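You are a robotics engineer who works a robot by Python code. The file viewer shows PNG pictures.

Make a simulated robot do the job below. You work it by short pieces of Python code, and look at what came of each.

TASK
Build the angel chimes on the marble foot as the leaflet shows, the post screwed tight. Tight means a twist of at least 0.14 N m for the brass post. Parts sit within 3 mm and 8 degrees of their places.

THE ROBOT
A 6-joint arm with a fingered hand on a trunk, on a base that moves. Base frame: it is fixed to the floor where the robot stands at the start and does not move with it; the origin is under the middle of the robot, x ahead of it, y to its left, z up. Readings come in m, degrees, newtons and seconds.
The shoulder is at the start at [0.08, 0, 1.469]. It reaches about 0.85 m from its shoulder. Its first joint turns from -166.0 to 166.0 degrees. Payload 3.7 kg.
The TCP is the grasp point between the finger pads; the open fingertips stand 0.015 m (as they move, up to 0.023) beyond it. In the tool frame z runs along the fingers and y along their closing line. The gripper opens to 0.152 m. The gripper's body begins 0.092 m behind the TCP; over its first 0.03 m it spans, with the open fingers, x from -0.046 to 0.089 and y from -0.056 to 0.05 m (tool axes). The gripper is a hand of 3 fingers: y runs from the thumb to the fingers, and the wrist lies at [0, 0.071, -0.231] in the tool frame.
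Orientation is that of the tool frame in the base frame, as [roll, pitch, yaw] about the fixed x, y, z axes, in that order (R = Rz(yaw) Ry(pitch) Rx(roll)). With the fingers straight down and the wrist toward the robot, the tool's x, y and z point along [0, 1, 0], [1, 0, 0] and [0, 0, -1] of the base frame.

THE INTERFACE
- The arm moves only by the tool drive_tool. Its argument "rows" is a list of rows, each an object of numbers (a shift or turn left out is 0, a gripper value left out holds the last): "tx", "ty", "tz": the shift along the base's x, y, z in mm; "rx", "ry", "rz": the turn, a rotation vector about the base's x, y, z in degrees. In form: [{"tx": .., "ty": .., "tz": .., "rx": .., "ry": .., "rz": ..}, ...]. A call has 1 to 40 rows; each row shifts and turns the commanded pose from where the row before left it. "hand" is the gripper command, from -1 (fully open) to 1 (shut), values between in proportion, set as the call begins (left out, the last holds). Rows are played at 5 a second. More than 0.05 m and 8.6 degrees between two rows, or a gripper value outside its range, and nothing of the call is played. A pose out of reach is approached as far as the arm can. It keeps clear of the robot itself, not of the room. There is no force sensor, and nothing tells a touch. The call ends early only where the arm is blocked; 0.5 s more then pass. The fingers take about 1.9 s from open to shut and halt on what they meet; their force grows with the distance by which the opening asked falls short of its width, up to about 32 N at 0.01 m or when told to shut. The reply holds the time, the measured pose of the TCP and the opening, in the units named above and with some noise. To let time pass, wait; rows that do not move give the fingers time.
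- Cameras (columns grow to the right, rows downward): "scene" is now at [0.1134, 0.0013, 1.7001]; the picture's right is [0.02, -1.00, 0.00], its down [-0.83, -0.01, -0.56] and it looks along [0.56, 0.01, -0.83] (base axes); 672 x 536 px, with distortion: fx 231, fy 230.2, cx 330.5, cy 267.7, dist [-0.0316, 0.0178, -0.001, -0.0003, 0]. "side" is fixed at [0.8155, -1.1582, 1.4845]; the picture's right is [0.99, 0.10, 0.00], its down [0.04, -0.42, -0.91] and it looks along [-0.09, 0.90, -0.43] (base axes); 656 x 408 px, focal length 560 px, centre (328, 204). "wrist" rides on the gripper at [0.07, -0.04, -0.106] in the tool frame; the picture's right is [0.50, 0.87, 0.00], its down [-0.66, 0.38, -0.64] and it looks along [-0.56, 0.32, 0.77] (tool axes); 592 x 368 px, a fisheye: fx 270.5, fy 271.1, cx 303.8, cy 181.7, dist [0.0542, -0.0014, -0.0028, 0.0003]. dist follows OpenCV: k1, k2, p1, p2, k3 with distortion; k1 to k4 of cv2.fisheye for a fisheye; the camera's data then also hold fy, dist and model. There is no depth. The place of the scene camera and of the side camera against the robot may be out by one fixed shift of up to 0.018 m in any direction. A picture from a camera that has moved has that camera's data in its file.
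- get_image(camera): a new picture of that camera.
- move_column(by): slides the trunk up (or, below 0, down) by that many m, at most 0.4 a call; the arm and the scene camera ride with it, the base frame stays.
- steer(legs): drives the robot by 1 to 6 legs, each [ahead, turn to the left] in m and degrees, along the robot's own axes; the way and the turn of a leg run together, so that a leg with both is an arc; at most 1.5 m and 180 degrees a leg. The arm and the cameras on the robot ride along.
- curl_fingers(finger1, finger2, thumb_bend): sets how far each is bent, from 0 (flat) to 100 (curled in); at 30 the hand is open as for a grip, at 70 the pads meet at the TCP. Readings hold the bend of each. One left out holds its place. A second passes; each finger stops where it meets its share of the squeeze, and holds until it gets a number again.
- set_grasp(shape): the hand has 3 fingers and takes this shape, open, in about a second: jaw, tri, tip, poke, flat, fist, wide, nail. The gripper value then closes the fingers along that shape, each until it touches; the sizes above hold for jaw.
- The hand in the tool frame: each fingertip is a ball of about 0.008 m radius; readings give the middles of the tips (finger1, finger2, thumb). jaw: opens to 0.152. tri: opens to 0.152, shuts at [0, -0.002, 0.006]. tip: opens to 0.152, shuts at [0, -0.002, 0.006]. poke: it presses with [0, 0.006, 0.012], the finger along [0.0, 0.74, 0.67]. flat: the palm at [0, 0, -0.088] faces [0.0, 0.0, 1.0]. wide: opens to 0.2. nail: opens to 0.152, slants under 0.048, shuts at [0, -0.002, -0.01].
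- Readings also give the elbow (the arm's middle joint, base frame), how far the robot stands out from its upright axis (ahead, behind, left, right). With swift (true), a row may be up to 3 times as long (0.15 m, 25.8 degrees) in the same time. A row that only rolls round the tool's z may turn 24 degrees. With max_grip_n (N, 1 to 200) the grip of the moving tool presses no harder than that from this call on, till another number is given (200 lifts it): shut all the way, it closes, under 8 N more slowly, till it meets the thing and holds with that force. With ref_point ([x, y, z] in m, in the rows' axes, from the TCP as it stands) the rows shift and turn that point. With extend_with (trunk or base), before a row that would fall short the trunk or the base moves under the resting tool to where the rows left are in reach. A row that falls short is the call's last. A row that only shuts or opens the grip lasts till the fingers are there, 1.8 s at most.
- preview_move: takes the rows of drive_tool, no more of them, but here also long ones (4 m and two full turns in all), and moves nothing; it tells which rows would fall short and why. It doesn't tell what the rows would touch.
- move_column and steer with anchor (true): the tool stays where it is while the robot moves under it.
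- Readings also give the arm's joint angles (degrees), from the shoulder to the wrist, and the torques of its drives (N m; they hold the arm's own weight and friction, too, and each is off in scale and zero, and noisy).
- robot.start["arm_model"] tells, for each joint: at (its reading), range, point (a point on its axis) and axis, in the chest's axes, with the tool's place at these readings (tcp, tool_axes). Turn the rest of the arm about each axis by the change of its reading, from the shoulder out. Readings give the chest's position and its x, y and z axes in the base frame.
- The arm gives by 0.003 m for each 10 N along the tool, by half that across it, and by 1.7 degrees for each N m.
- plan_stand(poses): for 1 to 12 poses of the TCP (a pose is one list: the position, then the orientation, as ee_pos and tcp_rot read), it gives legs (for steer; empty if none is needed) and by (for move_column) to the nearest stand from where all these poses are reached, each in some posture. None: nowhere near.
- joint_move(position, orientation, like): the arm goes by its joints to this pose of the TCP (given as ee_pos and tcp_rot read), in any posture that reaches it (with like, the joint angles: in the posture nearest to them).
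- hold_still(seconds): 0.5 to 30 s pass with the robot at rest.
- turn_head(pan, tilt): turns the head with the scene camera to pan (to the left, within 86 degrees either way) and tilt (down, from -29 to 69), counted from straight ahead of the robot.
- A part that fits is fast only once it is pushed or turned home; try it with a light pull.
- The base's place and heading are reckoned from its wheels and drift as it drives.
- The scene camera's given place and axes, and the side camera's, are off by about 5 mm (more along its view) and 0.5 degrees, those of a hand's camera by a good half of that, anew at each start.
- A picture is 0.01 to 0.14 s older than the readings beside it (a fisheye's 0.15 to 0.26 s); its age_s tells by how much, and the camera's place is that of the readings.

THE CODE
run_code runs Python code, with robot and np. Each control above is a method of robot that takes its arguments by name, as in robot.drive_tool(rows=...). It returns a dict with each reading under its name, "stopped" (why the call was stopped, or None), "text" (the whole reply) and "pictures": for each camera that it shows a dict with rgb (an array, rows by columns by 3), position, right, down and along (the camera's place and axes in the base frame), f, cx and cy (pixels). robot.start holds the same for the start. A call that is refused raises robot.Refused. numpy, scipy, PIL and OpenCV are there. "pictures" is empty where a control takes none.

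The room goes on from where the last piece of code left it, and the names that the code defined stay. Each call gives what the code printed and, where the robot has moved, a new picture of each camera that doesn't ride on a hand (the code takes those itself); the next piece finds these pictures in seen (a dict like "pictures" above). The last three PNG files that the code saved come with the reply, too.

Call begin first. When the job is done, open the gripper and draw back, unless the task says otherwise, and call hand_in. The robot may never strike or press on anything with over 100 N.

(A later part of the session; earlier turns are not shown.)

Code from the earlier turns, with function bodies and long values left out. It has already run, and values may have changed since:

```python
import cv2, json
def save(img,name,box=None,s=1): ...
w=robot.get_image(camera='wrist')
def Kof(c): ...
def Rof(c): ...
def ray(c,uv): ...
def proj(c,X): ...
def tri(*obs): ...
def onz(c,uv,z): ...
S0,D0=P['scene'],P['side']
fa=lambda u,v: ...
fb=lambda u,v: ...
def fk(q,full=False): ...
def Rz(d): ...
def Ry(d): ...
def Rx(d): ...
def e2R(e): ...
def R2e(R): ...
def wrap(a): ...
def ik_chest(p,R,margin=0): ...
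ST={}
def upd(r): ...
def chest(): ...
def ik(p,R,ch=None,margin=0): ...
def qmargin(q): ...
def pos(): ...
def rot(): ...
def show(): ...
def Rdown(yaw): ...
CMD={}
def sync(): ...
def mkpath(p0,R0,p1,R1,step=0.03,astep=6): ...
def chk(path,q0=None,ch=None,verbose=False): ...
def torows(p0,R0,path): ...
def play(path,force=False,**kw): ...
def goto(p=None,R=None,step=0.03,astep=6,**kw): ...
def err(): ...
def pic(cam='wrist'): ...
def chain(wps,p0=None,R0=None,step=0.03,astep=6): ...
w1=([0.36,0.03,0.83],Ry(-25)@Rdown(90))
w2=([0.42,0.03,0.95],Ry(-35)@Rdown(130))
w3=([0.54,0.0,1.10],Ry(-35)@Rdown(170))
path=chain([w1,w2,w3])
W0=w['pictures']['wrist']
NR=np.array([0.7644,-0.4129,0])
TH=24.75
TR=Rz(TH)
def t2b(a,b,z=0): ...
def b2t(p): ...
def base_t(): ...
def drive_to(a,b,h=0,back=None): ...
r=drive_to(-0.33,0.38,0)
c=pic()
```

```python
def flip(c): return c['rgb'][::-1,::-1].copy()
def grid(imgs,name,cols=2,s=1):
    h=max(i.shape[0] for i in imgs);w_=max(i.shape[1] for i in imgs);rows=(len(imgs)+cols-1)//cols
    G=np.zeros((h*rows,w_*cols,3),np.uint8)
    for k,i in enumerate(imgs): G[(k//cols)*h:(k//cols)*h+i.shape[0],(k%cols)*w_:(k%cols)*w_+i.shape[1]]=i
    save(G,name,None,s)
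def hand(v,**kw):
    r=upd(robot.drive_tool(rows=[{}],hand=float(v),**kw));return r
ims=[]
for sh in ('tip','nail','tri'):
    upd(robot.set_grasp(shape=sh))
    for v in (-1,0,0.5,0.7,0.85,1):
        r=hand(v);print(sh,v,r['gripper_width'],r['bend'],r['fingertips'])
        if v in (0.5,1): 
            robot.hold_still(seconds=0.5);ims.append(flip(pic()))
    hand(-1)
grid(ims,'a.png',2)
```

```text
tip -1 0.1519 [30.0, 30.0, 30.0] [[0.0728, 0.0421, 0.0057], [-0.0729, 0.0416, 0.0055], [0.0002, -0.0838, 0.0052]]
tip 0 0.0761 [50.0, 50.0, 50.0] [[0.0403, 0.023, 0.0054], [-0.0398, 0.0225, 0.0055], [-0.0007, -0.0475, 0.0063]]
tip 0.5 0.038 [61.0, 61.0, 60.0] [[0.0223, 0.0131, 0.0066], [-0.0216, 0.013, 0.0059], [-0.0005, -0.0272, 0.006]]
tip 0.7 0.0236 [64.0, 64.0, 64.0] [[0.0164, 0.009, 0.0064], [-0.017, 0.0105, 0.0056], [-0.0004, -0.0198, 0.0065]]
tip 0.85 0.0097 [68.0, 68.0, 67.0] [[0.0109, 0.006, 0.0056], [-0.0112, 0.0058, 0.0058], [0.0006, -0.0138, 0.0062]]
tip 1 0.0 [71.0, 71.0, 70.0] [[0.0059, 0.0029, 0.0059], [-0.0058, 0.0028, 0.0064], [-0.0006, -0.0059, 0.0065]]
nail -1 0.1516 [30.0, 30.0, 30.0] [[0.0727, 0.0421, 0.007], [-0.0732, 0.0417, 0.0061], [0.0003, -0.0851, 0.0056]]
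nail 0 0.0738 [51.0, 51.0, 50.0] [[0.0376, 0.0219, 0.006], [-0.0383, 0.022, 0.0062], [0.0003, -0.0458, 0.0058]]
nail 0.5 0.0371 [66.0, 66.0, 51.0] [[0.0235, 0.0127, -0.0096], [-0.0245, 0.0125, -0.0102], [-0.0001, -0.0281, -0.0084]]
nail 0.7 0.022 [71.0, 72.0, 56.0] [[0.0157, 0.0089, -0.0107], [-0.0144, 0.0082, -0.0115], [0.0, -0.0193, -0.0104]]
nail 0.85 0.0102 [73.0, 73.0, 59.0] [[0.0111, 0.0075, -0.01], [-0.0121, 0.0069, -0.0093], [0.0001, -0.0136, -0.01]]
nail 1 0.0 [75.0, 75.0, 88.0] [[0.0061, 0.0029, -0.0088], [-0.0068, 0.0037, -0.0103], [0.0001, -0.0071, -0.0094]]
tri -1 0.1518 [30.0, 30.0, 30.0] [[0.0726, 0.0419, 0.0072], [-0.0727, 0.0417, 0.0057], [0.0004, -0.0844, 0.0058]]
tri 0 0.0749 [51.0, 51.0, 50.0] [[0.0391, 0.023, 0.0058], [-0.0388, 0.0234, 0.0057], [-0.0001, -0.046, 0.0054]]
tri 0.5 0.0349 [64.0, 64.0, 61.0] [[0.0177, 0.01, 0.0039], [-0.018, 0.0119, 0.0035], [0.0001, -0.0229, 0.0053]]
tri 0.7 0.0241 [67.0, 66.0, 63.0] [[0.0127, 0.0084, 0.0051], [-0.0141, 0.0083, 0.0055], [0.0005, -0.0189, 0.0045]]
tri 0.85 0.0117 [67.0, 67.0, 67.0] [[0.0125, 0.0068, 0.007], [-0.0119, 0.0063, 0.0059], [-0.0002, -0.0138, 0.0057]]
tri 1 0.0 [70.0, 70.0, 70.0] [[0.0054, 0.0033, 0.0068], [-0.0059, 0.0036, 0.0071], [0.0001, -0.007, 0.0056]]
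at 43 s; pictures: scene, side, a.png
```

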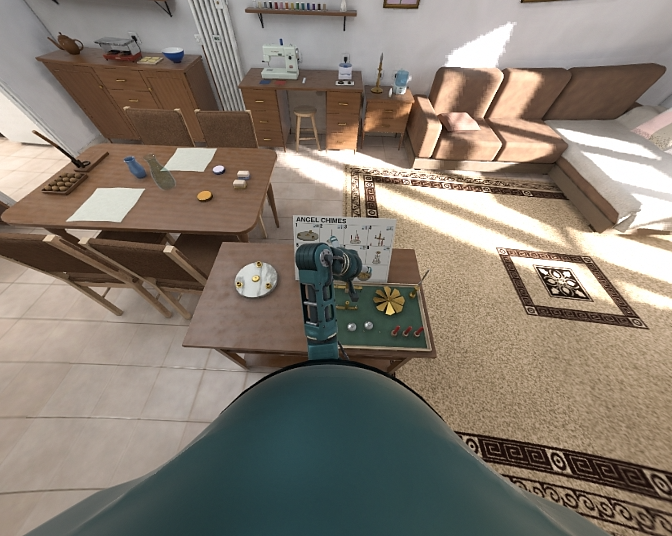

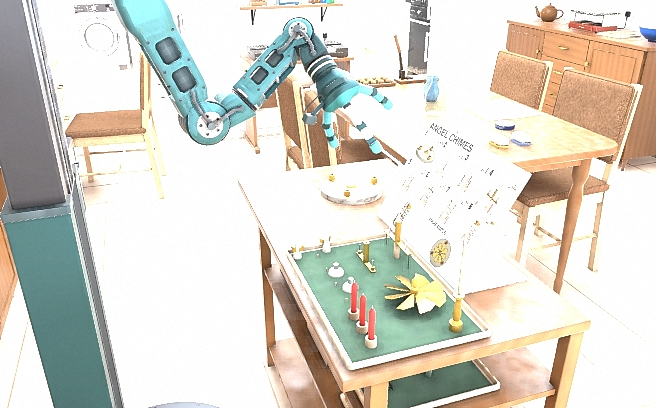

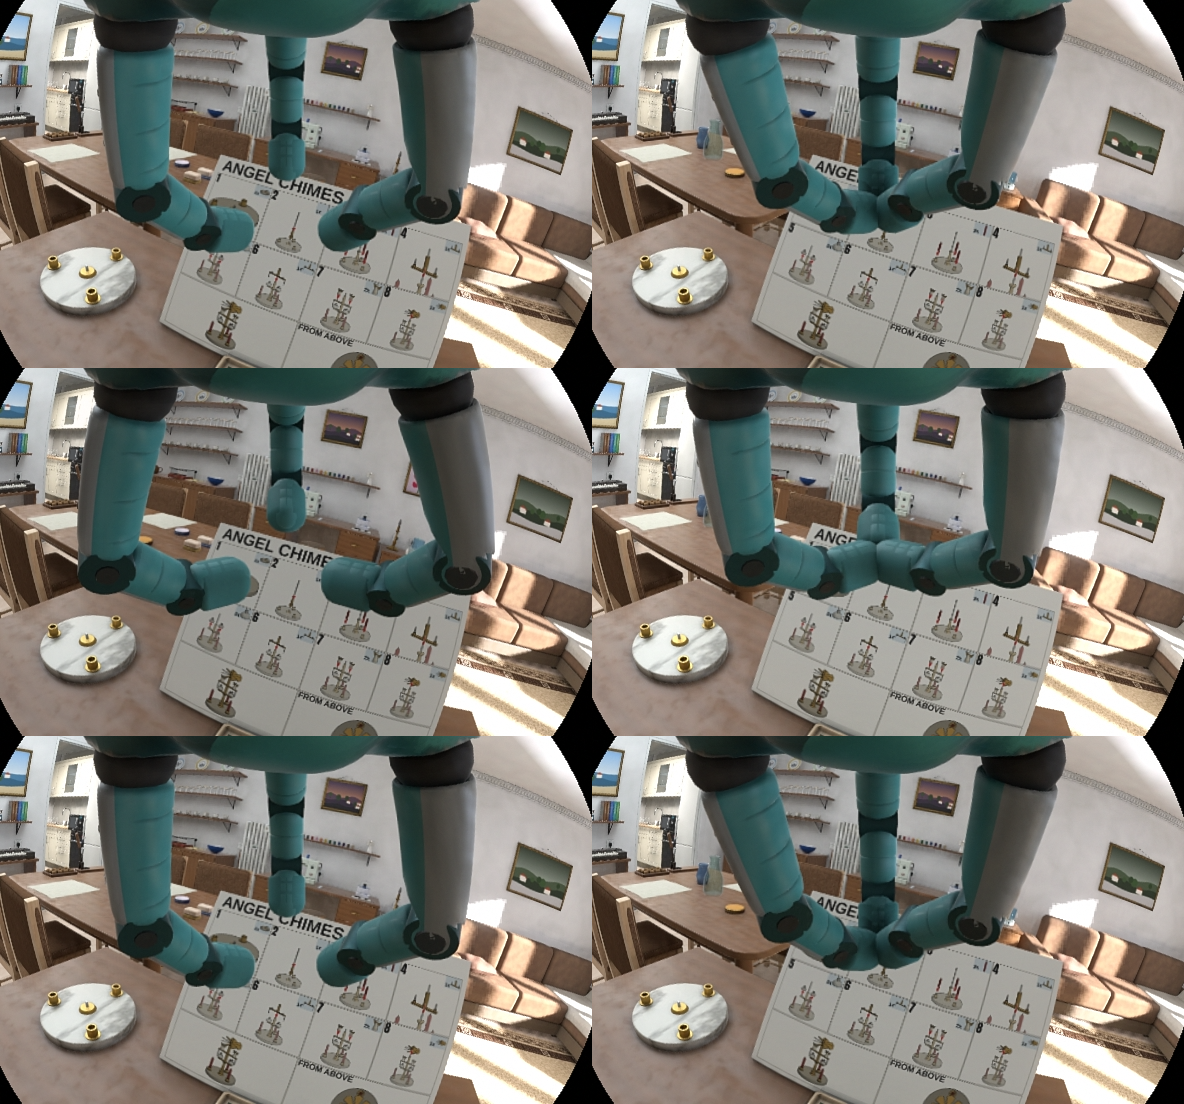

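```python
ff=lambda u,v,s=2:(591-(u/s-.5),367-(v/s-.5))
for n,o in [('TL',[(c,ff(444,311)),(S0,fa(372,168))]),('BL',[(c,ff(322,643)),(S0,fa(472,470))]),('TR',[(D0,fb(1088,255)),(S0,fa(800,60)),(seen['scene'],(394.5,219))]),('stud',[(c,ff(175,547)),(S0,fa(290,527)),(D0,fb(365,305))])]:
    X,e=tri(*o);print(n,b2t(X),e)
R_=rot();print(R_.T@(c['position']-pos()),Rof(c)@R_)
lib=r'''
def view(c,target,fov=40,size=600,up=(0,0,1),aspect=1):
    o=np.array(c['position']);z=np.array(target)-o;z/=np.linalg.norm(z);x=np.cross(z,up);x/=np.linalg.norm(x);y=np.cross(z,x)
    W=int(size*aspect);f=size/2/np.tan(np.radians(fov/2));u,v=np.meshgrid(np.arange(W),np.arange(size))
    D=((u-W/2)/f)[...,None]*x+((v-size/2)/f)[...,None]*y+z
    m=proj(c,o+D.reshape(-1,3)).reshape(size,W,2).astype(np.float32)
    return dict(rgb=cv2.remap(c['rgb'],m[...,0],m[...,1],cv2.INTER_CUBIC),position=o,right=x,down=y,along=z,f=f,cx=W/2,cy=size/2)
def planeview(c,o,ex,ey,w_,h_,res):
    u,v=np.meshgrid(np.arange(int(w_/res))*res,np.arange(int(h_/res))*res)
    X=np.array(o)+u[...,None]*np.array(ex)+v[...,None]*np.array(ey)
    m=proj(c,X.reshape(-1,3)).reshape(*u.shape,2).astype(np.float32)
    return cv2.remap(c['rgb'],m[...,0],m[...,1],cv2.INTER_CUBIC)
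def avgpic(n=4,cam='wrist',wait=0.5):
    if wait: upd(robot.hold_still(seconds=wait))
    cs=[pic(cam) for i in range(n)];c=dict(cs[-1])
    c['rgb']=np.mean([k['rgb'].astype(float) for k in cs],0).round().astype(np.uint8)
    for k in('position','right','down','along'): c[k]=np.mean([x[k] for x in cs],0)
    c['tcp']=pos().copy();c['R']=rot().copy()
    return c
'''
open('lib3.py','w').write(lib);exec(lib)
```

```text
TL [0.4724 0.576  1.0489] [0.0013 0.0013]
BL [0.3238 0.5769 0.7954] [0.0053 0.0053]
TR [0.4643 0.1632 1.0552] [0.004  0.006  0.0028]
stud [0.3126 0.7549 0.8105] [0.0066 0.003  0.0042]
[ 0.0675 -0.0362 -0.1079] [[ 0.4969  0.8678 -0.0019]
 [-0.666   0.3799 -0.642 ]
 [-0.5564  0.3202  0.7667]]
at 43 s; pictures: none, as the robot has not moved
```

```python
CAMT=np.array([0.0685,-0.038,-0.107])
LO=t2b(0.322,0.577,0.79);LU=TR@np.array([0.485,0,0.874]);LR=TR@np.array([0,-1.,0]);LN=TR@np.array([-0.874,0,0.485])
def leafpose(s,t,tilt=50,yaw=160,clear=0.035):
    R=TR@Ry(-tilt)@Rdown(yaw);tg=LO+LR*s+LU*t
    d=R@np.array([-0.17,0.1,0.98]);d/=np.linalg.norm(d)
    k=(clear+ (R@CAMT)@LN)/(-(d@LN))
    cam=tg-d*k;return cam-R@CAMT,R,k,cam
plan=[]
for s,t in [(0.055,0.215),(0.16,0.215),(0.26,0.215),(0.365,0.215),(0.365,0.125),(0.26,0.125),(0.16,0.125),(0.055,0.125),(0.11,0.05),(0.31,0.05)]:
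    p,R,k,cam=leafpose(s,t,55 if t>0.2 else 45)
    so=ik(p,R);print(s,t,b2t(p).round(3),b2t(cam).round(3),round(k,3),[q.round(0) for q in so]);plan.append((p,R))
```

```text
0.055 0.215 [0.421 0.529 1.041] [0.289 0.517 1.038] 0.15 [array([-20.,  50.,   0.,  30., -52., -68., -15.])]
0.16 0.215 [0.421 0.424 1.041] [0.289 0.412 1.038] 0.15 [array([ -9.,  40.,   0.,  50., -47., -66., -30.])]
0.26 0.215 [0.421 0.324 1.041] [0.289 0.312 1.038] 0.15 [array([  2.,  38.,   0.,  53., -42., -59., -41.])]
0.365 0.215 [0.421 0.219 1.041] [0.289 0.207 1.038] 0.15 [array([ 14.,  42.,   0.,  44., -38., -49., -48.]), array([ 14.,  42.,   0.,  44., 142.,  49., 132.])]
0.365 0.125 [0.38  0.219 0.967] [0.25  0.206 0.988] 0.16 [array([ 14.,  43.,   0.,  33., -41., -47., -47.]), array([ 14.,  43.,   0.,  33., 139.,  47., 133.])]
0.26 0.125 [0.38  0.324 0.967] [0.25  0.311 0.988] 0.16 [array([  2.,  37.,   0.,  44., -42., -60., -41.])]
0.16 0.125 [0.38  0.424 0.967] [0.25  0.411 0.988] 0.16 [array([ -9.,  39.,   0.,  40., -45., -66., -31.])]
0.055 0.125 [0.38  0.529 0.967] [0.25  0.516 0.988] 0.16 []
0.11 0.05 [0.344 0.474 0.902] [0.214 0.461 0.923] 0.16 []
0.31 0.05 [0.344 0.274 0.902] [0.214 0.261 0.923] 0.16 [array([  8.,  36.,   0.,  31., -49., -45., -33.]), array([  8.,  36.,   0.,  31., 131.,  45., 147.])]
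at 43 s; pictures: none, as the robot has not moved
```

```python
upd(robot.set_grasp(shape='tip'));hand(0.9);sync()
LP={}
goto(t2b(0.33,0.42,1.10),plan[1][1])
for i in (0,1,2,3):
    goto(*plan[i]);LP[i]=avgpic(4)
show()
ims=[]
for i in range(4):
    s=[0.055,0.16,0.26,0.365][i]
    ims.append(planeview(LP[i],LO+LR*(s-0.065)+LU*0.275,LR,-LU,0.13,0.12,0.0002))
grid(ims,'a.png',2);grid([flip(LP[i]) for i in range(4)],'b.png',2)
```

```text
t 58.5 pos [1.0542, -0.039, 1.0416] rot [153.7, 50.3, 172.0] w 0.0061 q [14.1, 41.6, 0.0, 45.5, -37.2, -49.0, -48.8] base [0.3041, -0.2069, 25.2] chz 1.4714 stopped None
at 59 s; pictures: scene, side, a.png, b.png
```

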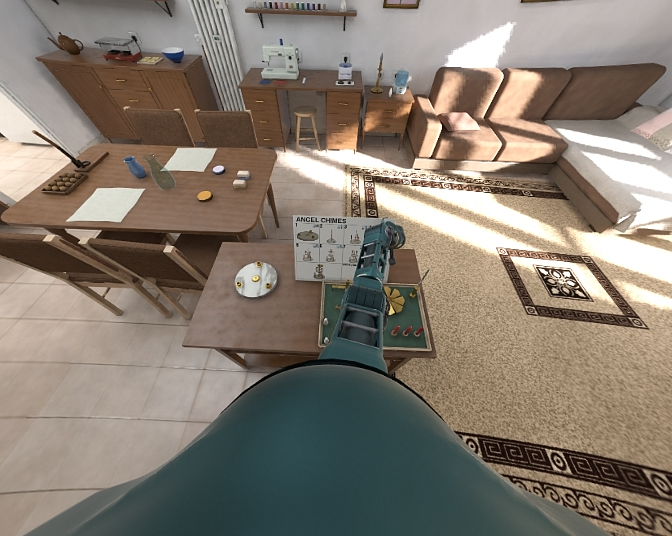

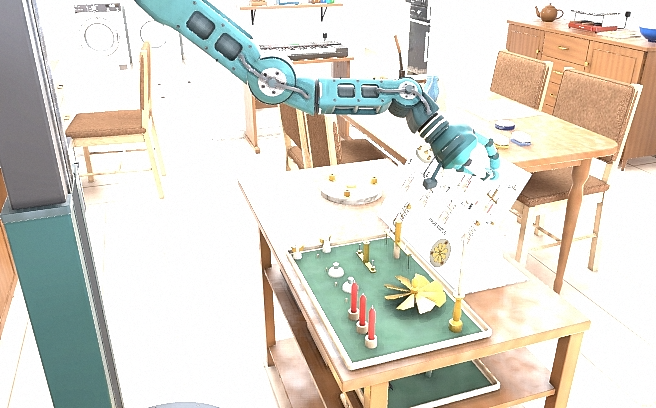

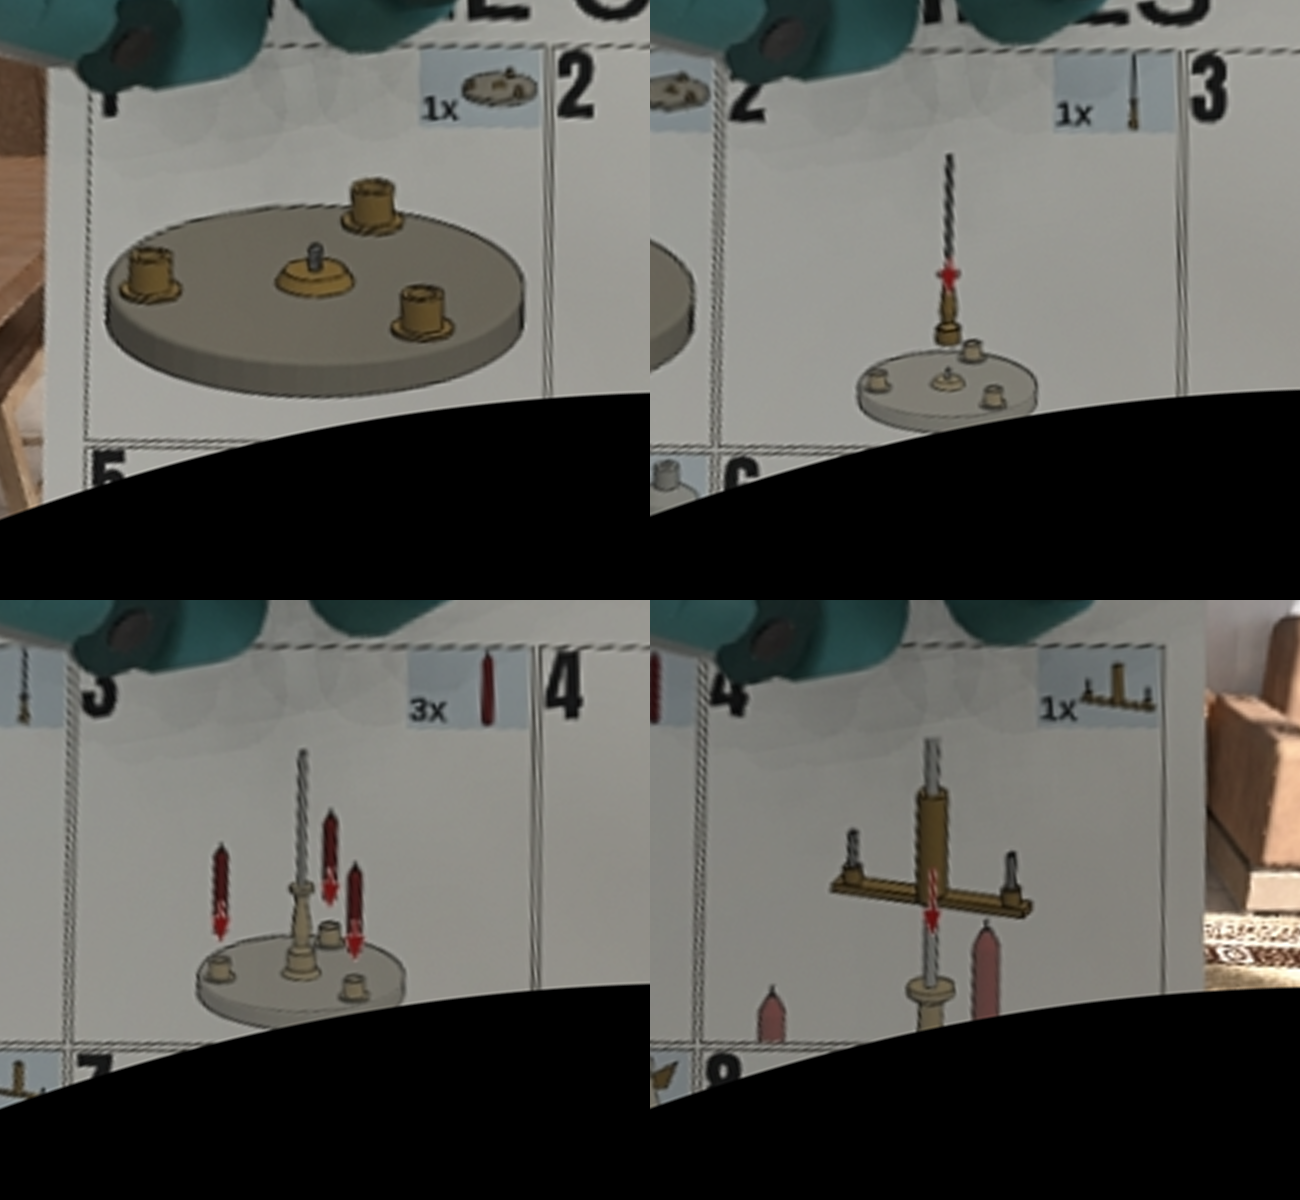

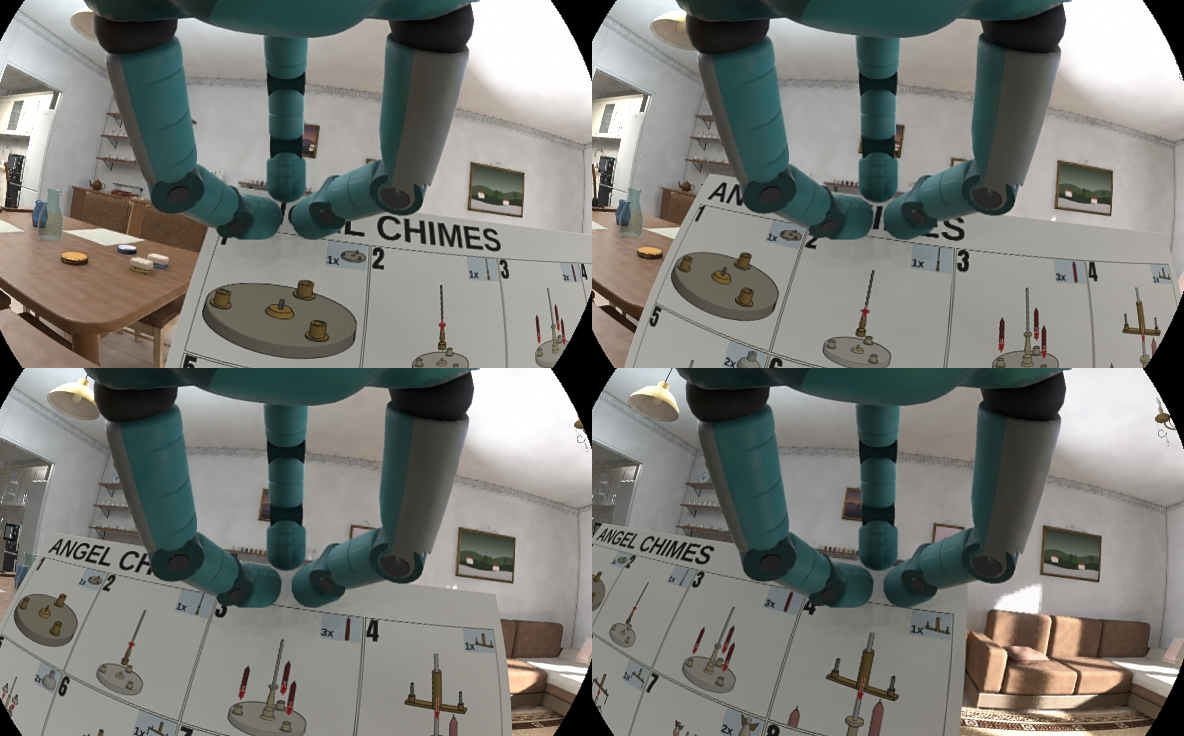

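```python
goto(CMD['p']+LN*0.04)
upd(robot.move_column(by=-0.08,anchor=True));sync();show()
ims=[]
for i,s in zip((4,5,6,7),(0.365,0.26,0.16,0.055)):
    p,R,k,cam=leafpose(s,0.118,47,clear=0.032)
    goto(p,R);LP[i]=avgpic(4)
    ims.append(planeview(LP[i],LO+LR*(s-0.06)+LU*0.19,LR,-LU,0.12,0.105,0.00016))
grid(ims[::-1][:2],'a.png',2);grid(ims[::-1][2:],'b.png',2);show()
```

```text
t 61.9 pos [1.0221, -0.0524, 1.0631] rot [153.5, 50.2, 172.0] w 0.0061 q [15.1, 35.4, 0.0, 79.0, -27.9, -71.7, -66.6] base [0.3041, -0.2069, 25.2] chz 1.3927 stopped None
t 69.4 pos [0.8876, 0.2252, 0.9581] rot [160.1, 43.6, 176.7] w 0.0061 q [-21.1, 41.8, 0.0, 50.2, -45.1, -82.0, -29.6] base [0.3041, -0.2069, 25.2] chz 1.3941 stopped None
at 69 s; pictures: scene, side, a.png, b.png
```

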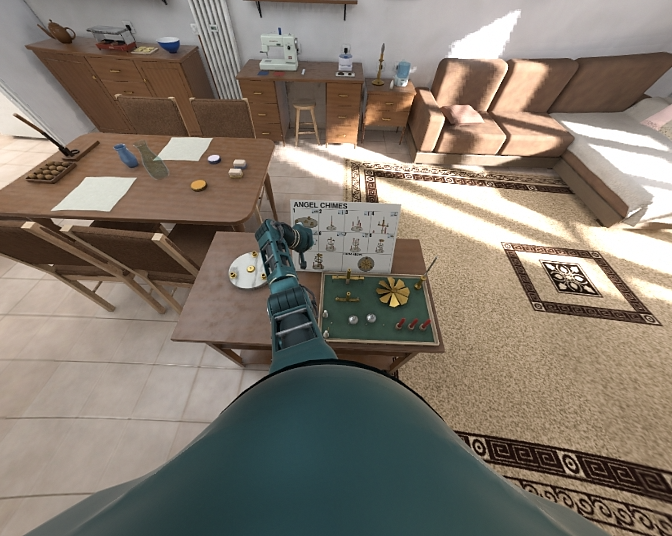

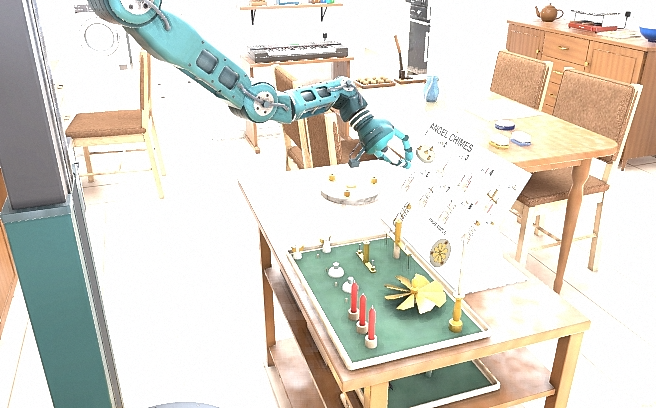

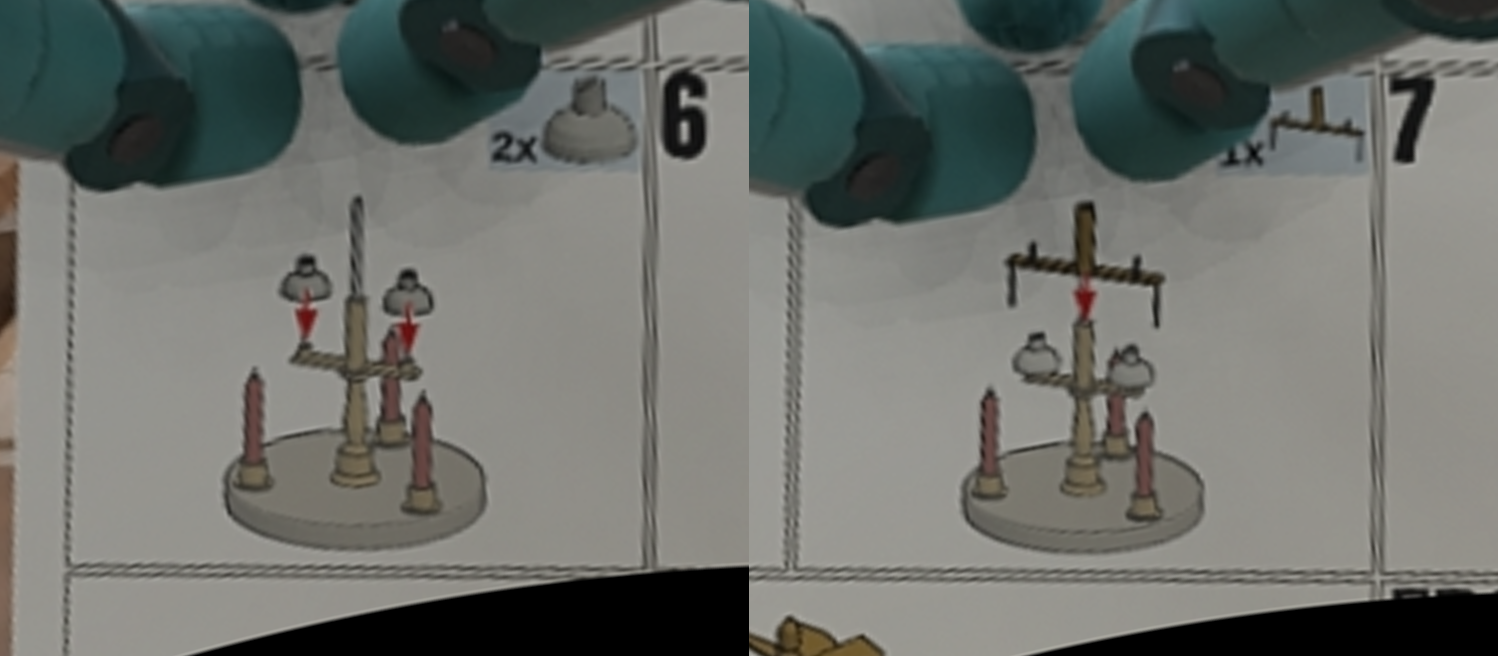

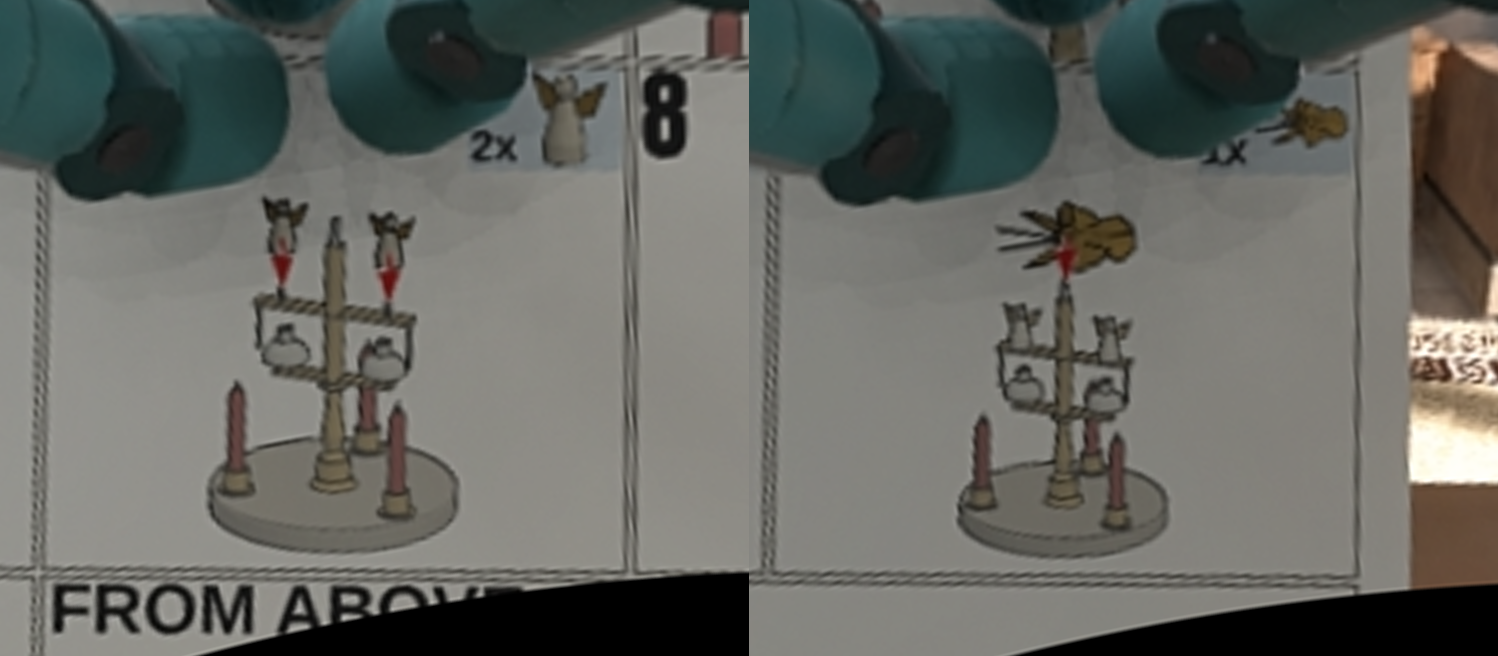

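```python
ims=[]
goto(CMD['p']+LN*0.02)
for i,s,t,cl in ((8,0.11,0.05,0.035),(9,0.31,0.06,0.05)):
    p,R,k,cam=leafpose(s,t,38,clear=cl);print(b2t(p),b2t(cam),k)
    if i==9:
        goto(CMD['p']+[0,0,0.06]);goto(p+[0,0,0.04],R)
    goto(p,R);LP[i]=avgpic(4)
    ims.append(planeview(LP[i],LO+LR*(s-0.06)+LU*0.105,LR,-LU,0.12,0.105,0.00016))
goto(CMD['p']+[0,0,0.06])
grid(ims,'a.png',2);show();grid([flip(LP[i]) for i in (8,9)],'b.png',1,2)
```

```text
[0.3465 0.4733 0.9063] [0.2197 0.461  0.943 ] 0.16735431191225897
[0.3397 0.2727 0.9251] [0.2129 0.2605 0.9618] 0.18269369644937136
t 77.0 pos [0.9563, -0.0239, 0.9829] rot [165.3, 35.7, -179.8] w 0.0061 q [8.4, 32.5, 0.0, 76.6, -33.3, -83.5, -68.6] base [0.3041, -0.2069, 25.2] chz 1.3933 stopped None
at 77 s; pictures: scene, side, a.png, b.png
```

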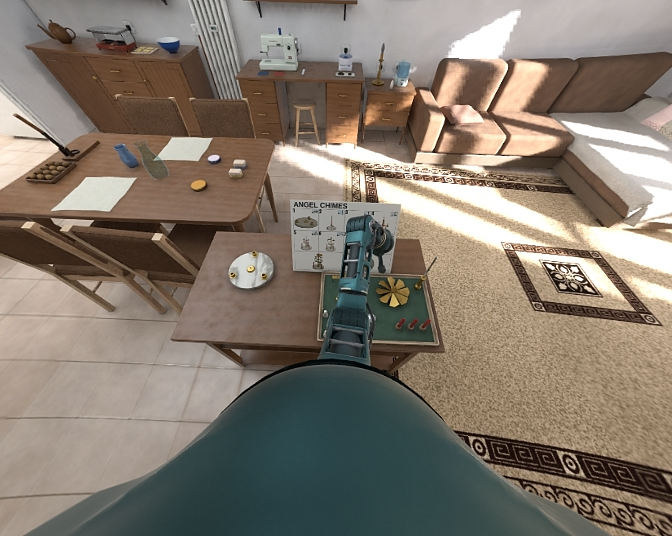

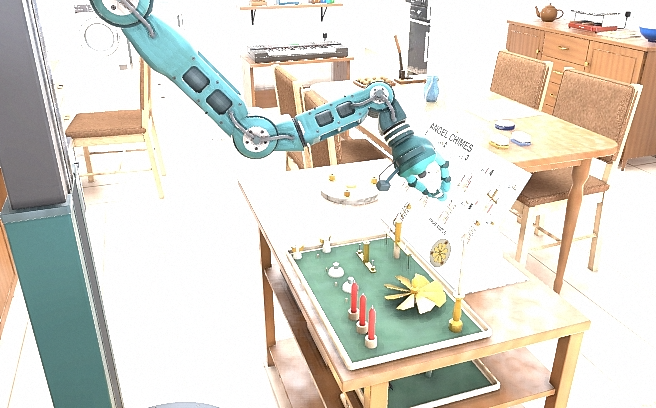

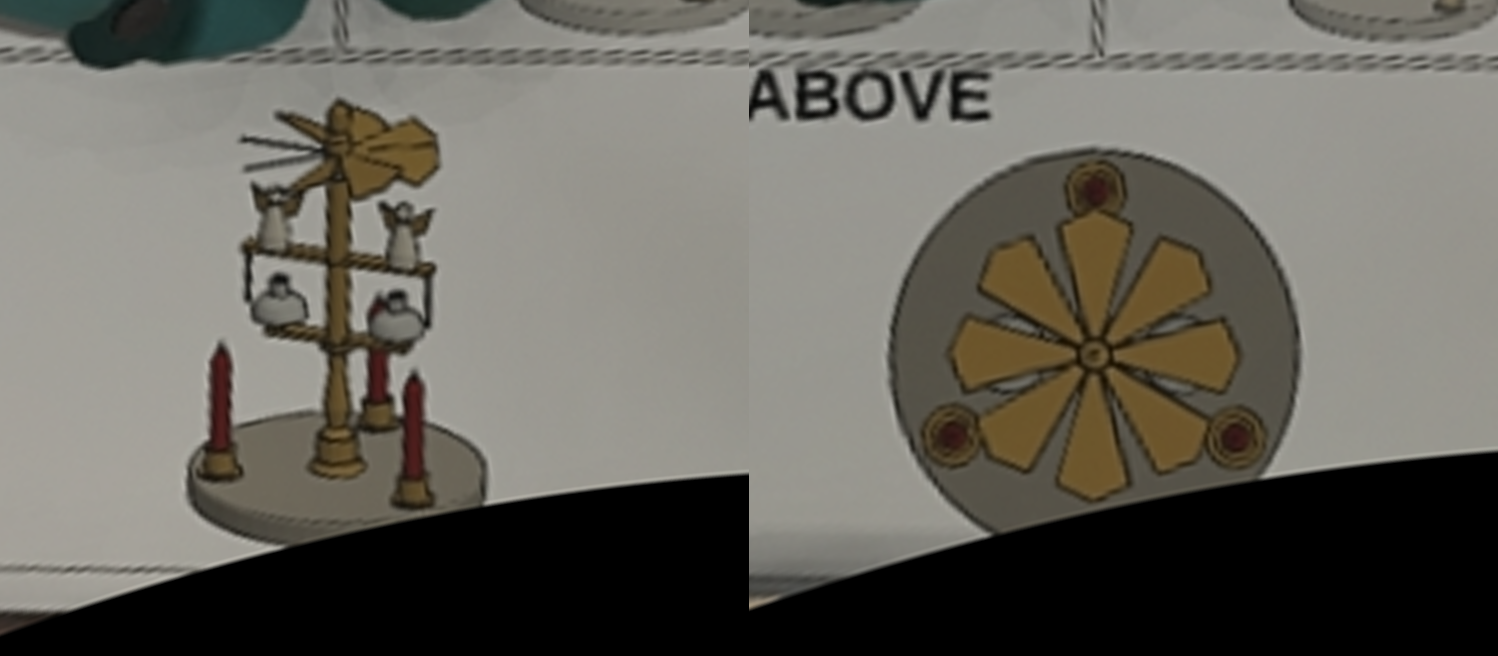

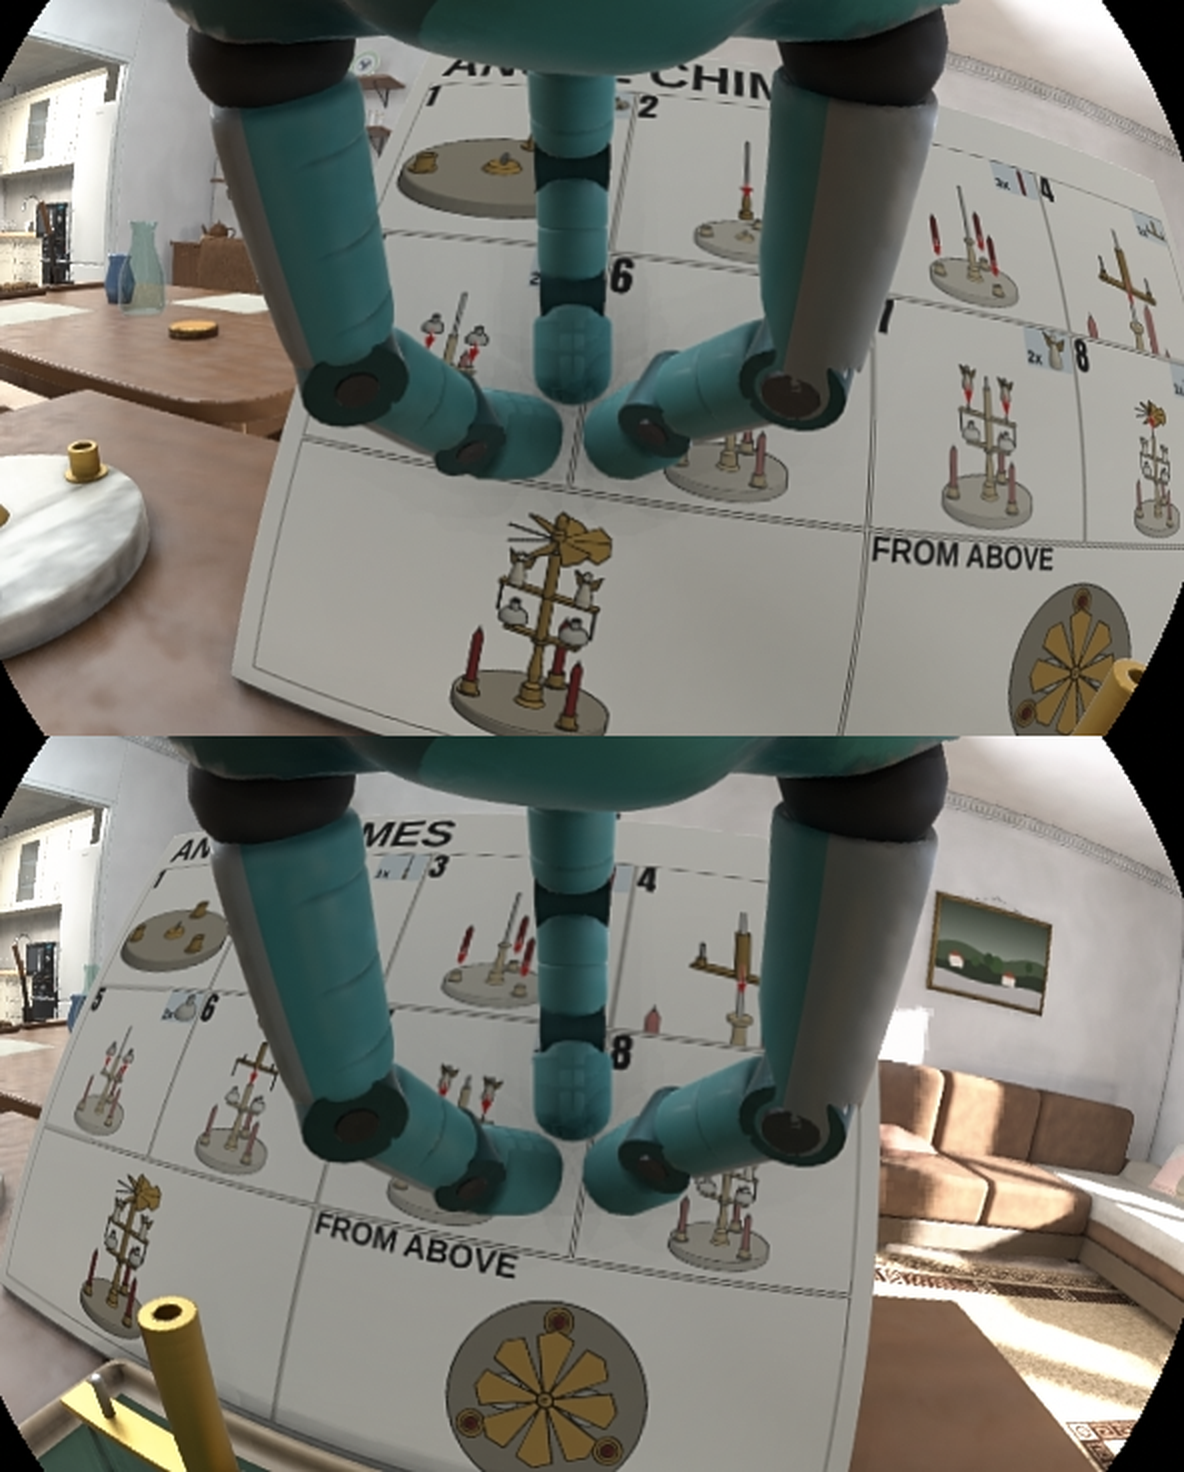

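```python
def toolcam(c):
    k=dict(c);R=c['R'];k['position']=R.T@(c['position']-c['tcp'])
    for n in('right','down','along'):k[n]=R.T@c[n]
    return k
tc=toolcam(LP[8]);print(np.array([toolcam(LP[i])['position'] for i in LP]).mean(0),np.array([toolcam(LP[i])['position'] for i in LP]).std(0))
def infinger(uv,az,off):
    o,d=ray(tc,uv);e=np.array([np.cos(np.radians(az)),np.sin(np.radians(az)),0]);n=np.array([e[1],-e[0],0])
    if n@o<0:n=-n
    X=o+d*(off-n@o)/(n@d);return round(X@e,4),round(X[2],4)
print('open',[infinger(ff(*p),30,o) for p,o in[((870,50),0),((948,418),.009),((915,535),.008),((890,565),0)]])
print('shut',[infinger(ff(*p),30,o) for p,o in[((860,50),0),((793,397),.009),((650,432),.008),((620,440),0)]])
print('th',[infinger(ff(*p),270,o) for p,o in[((270,50),0),((357,390),.009),((472,450),.008),((520,435),0)]])
print('nail',[infinger(ff(*p,1),30,o) for p,o in[((1035-592,30),0),((1007-592,567-368),.009),((922-592,580-368),.008),((895-592,562-368),0)]])
def TD(yaw,tilt=0,taz=0): return TR@Rz(taz)@Ry(-tilt)@Rz(-taz)@Rdown(yaw)
for a,b,z,yaw in [(0.2,0.36,0.95,180),(0.12,0.40,0.92,180),(0.1,0.28,0.92,180),(0.1,0.15,0.95,180),(0.1,0.3,0.95,-120),(0.1,0.3,0.95,-50),(0.1,0.3,0.95,0)]:
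    print([q.round(0) for q in ik(t2b(a,b,z),TD(yaw),(chest()[0]+[0,0,0.08],chest()[1]))])
```

```text
[ 0.0694 -0.039  -0.1071] [0.0008 0.001  0.0006]
open [(np.float64(-0.0767), np.float64(-0.079)), (np.float64(-0.571), np.float64(0.4118)), (np.float64(1.5344), np.float64(-1.9197)), (np.float64(1.1771), np.float64(-1.6839))]
shut [(np.float64(-0.0726), np.float64(-0.0791)), (np.float64(-0.0884), np.float64(0.0446)), (np.float64(-0.0198), np.float64(0.0164)), (np.float64(-0.0159), np.float64(0.028))]
th [(np.float64(-0.0801), np.float64(-0.0793)), (np.float64(-0.086), np.float64(0.0391)), (np.float64(-0.0328), np.float64(0.0367)), (np.float64(-0.0188), np.float64(0.0277))]
nail [(np.float64(-0.0851), np.float64(-0.0763)), (np.float64(-0.1231), np.float64(0.0683)), (np.float64(-0.0229), np.float64(0.0148)), (np.float64(-0.0095), np.float64(-0.001))]
[array([ -3.,  28.,   0.,  68., -39., -97., -91.])]
[array([ -10.,   14.,    0.,   84.,  -39., -103.,  -87.])]
[array([   9.,   10.,    0.,   89.,  -38.,  -92., -102.])]
[array([  28.,   17.,    0.,   85.,  -34.,  -83., -119.])]
[array([  13.,    1.,    0.,  107.,  -11.,  -70., -162.])]
[array([ 27.,   6.,   0., 100.,  37., -88., 119.])]
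[]
at 77 s; pictures: none, as the robot has not moved
```

```python
print('open',np.array([infinger(ff(*p),270,o) for p,o in[((870,50),0),((948,418),.009),((915,535),.008),((890,565),0)]]))
print('shut',np.array([infinger(ff(*p),270,o) for p,o in[((860,50),0),((793,397),.009),((650,432),.008),((620,440),0)]]))
print('f1',np.array([infinger(ff(*p),30,o) for p,o in[((270,50),0),((357,390),.009),((472,450),.008),((520,435),0)]]))
print('nail',np.array([infinger(ff(*p,1),270,o) for p,o in[((1035-592,30),0),((1007-592,567-368),.009),((922-592,580-368),.008),((895-592,562-368),0)]]))
upd(robot.move_column(by=0.08,anchor=True));sync()
goto(t2b(0.22,0.34,1.0),TD(170,10));hand(-1)
TP=[]
for a,b,z,yaw,tl in [(0.22,0.35,0.95,170,10),(0.13,0.38,0.92,170,10),(0.11,0.27,0.92,170,10),(0.14,0.2,0.95,170,10)]:
    goto(t2b(a,b,z),TD(yaw,tl));TP.append(avgpic(3))
show()
grid([flip(TP[i]) for i in (0,1)],'a.png',1,2);grid([flip(TP[i]) for i in (2,3)],'b.png',1,2)
```

```text
open [[ 0.0396 -0.0933]
 [ 0.068  -0.0523]
 [ 0.0796 -0.0206]
 [ 0.0866  0.0063]]
shut [[ 0.0385 -0.0929]
 [ 0.0456 -0.0431]
 [ 0.023  -0.0156]
 [ 0.0134  0.0054]]
f1 [[ 0.0397 -0.0936]
 [ 0.0443 -0.044 ]
 [ 0.0288 -0.013 ]
 [ 0.015   0.002 ]]
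nail [[ 0.0417 -0.0927]
 [ 0.0509 -0.0462]
 [ 0.0247 -0.0198]
 [ 0.0086 -0.0124]]
t 88.7 pos [0.8077, -0.1758, 0.949] rot [178.2, 9.5, -165.7] w 0.1506 q [21.1, 16.1, 0.0, 86.3, -34.9, -86.8, -99.8] base [0.3041, -0.2069, 25.2] chz 1.4719 stopped None
at 89 s; pictures: scene, side, a.png, b.png
```

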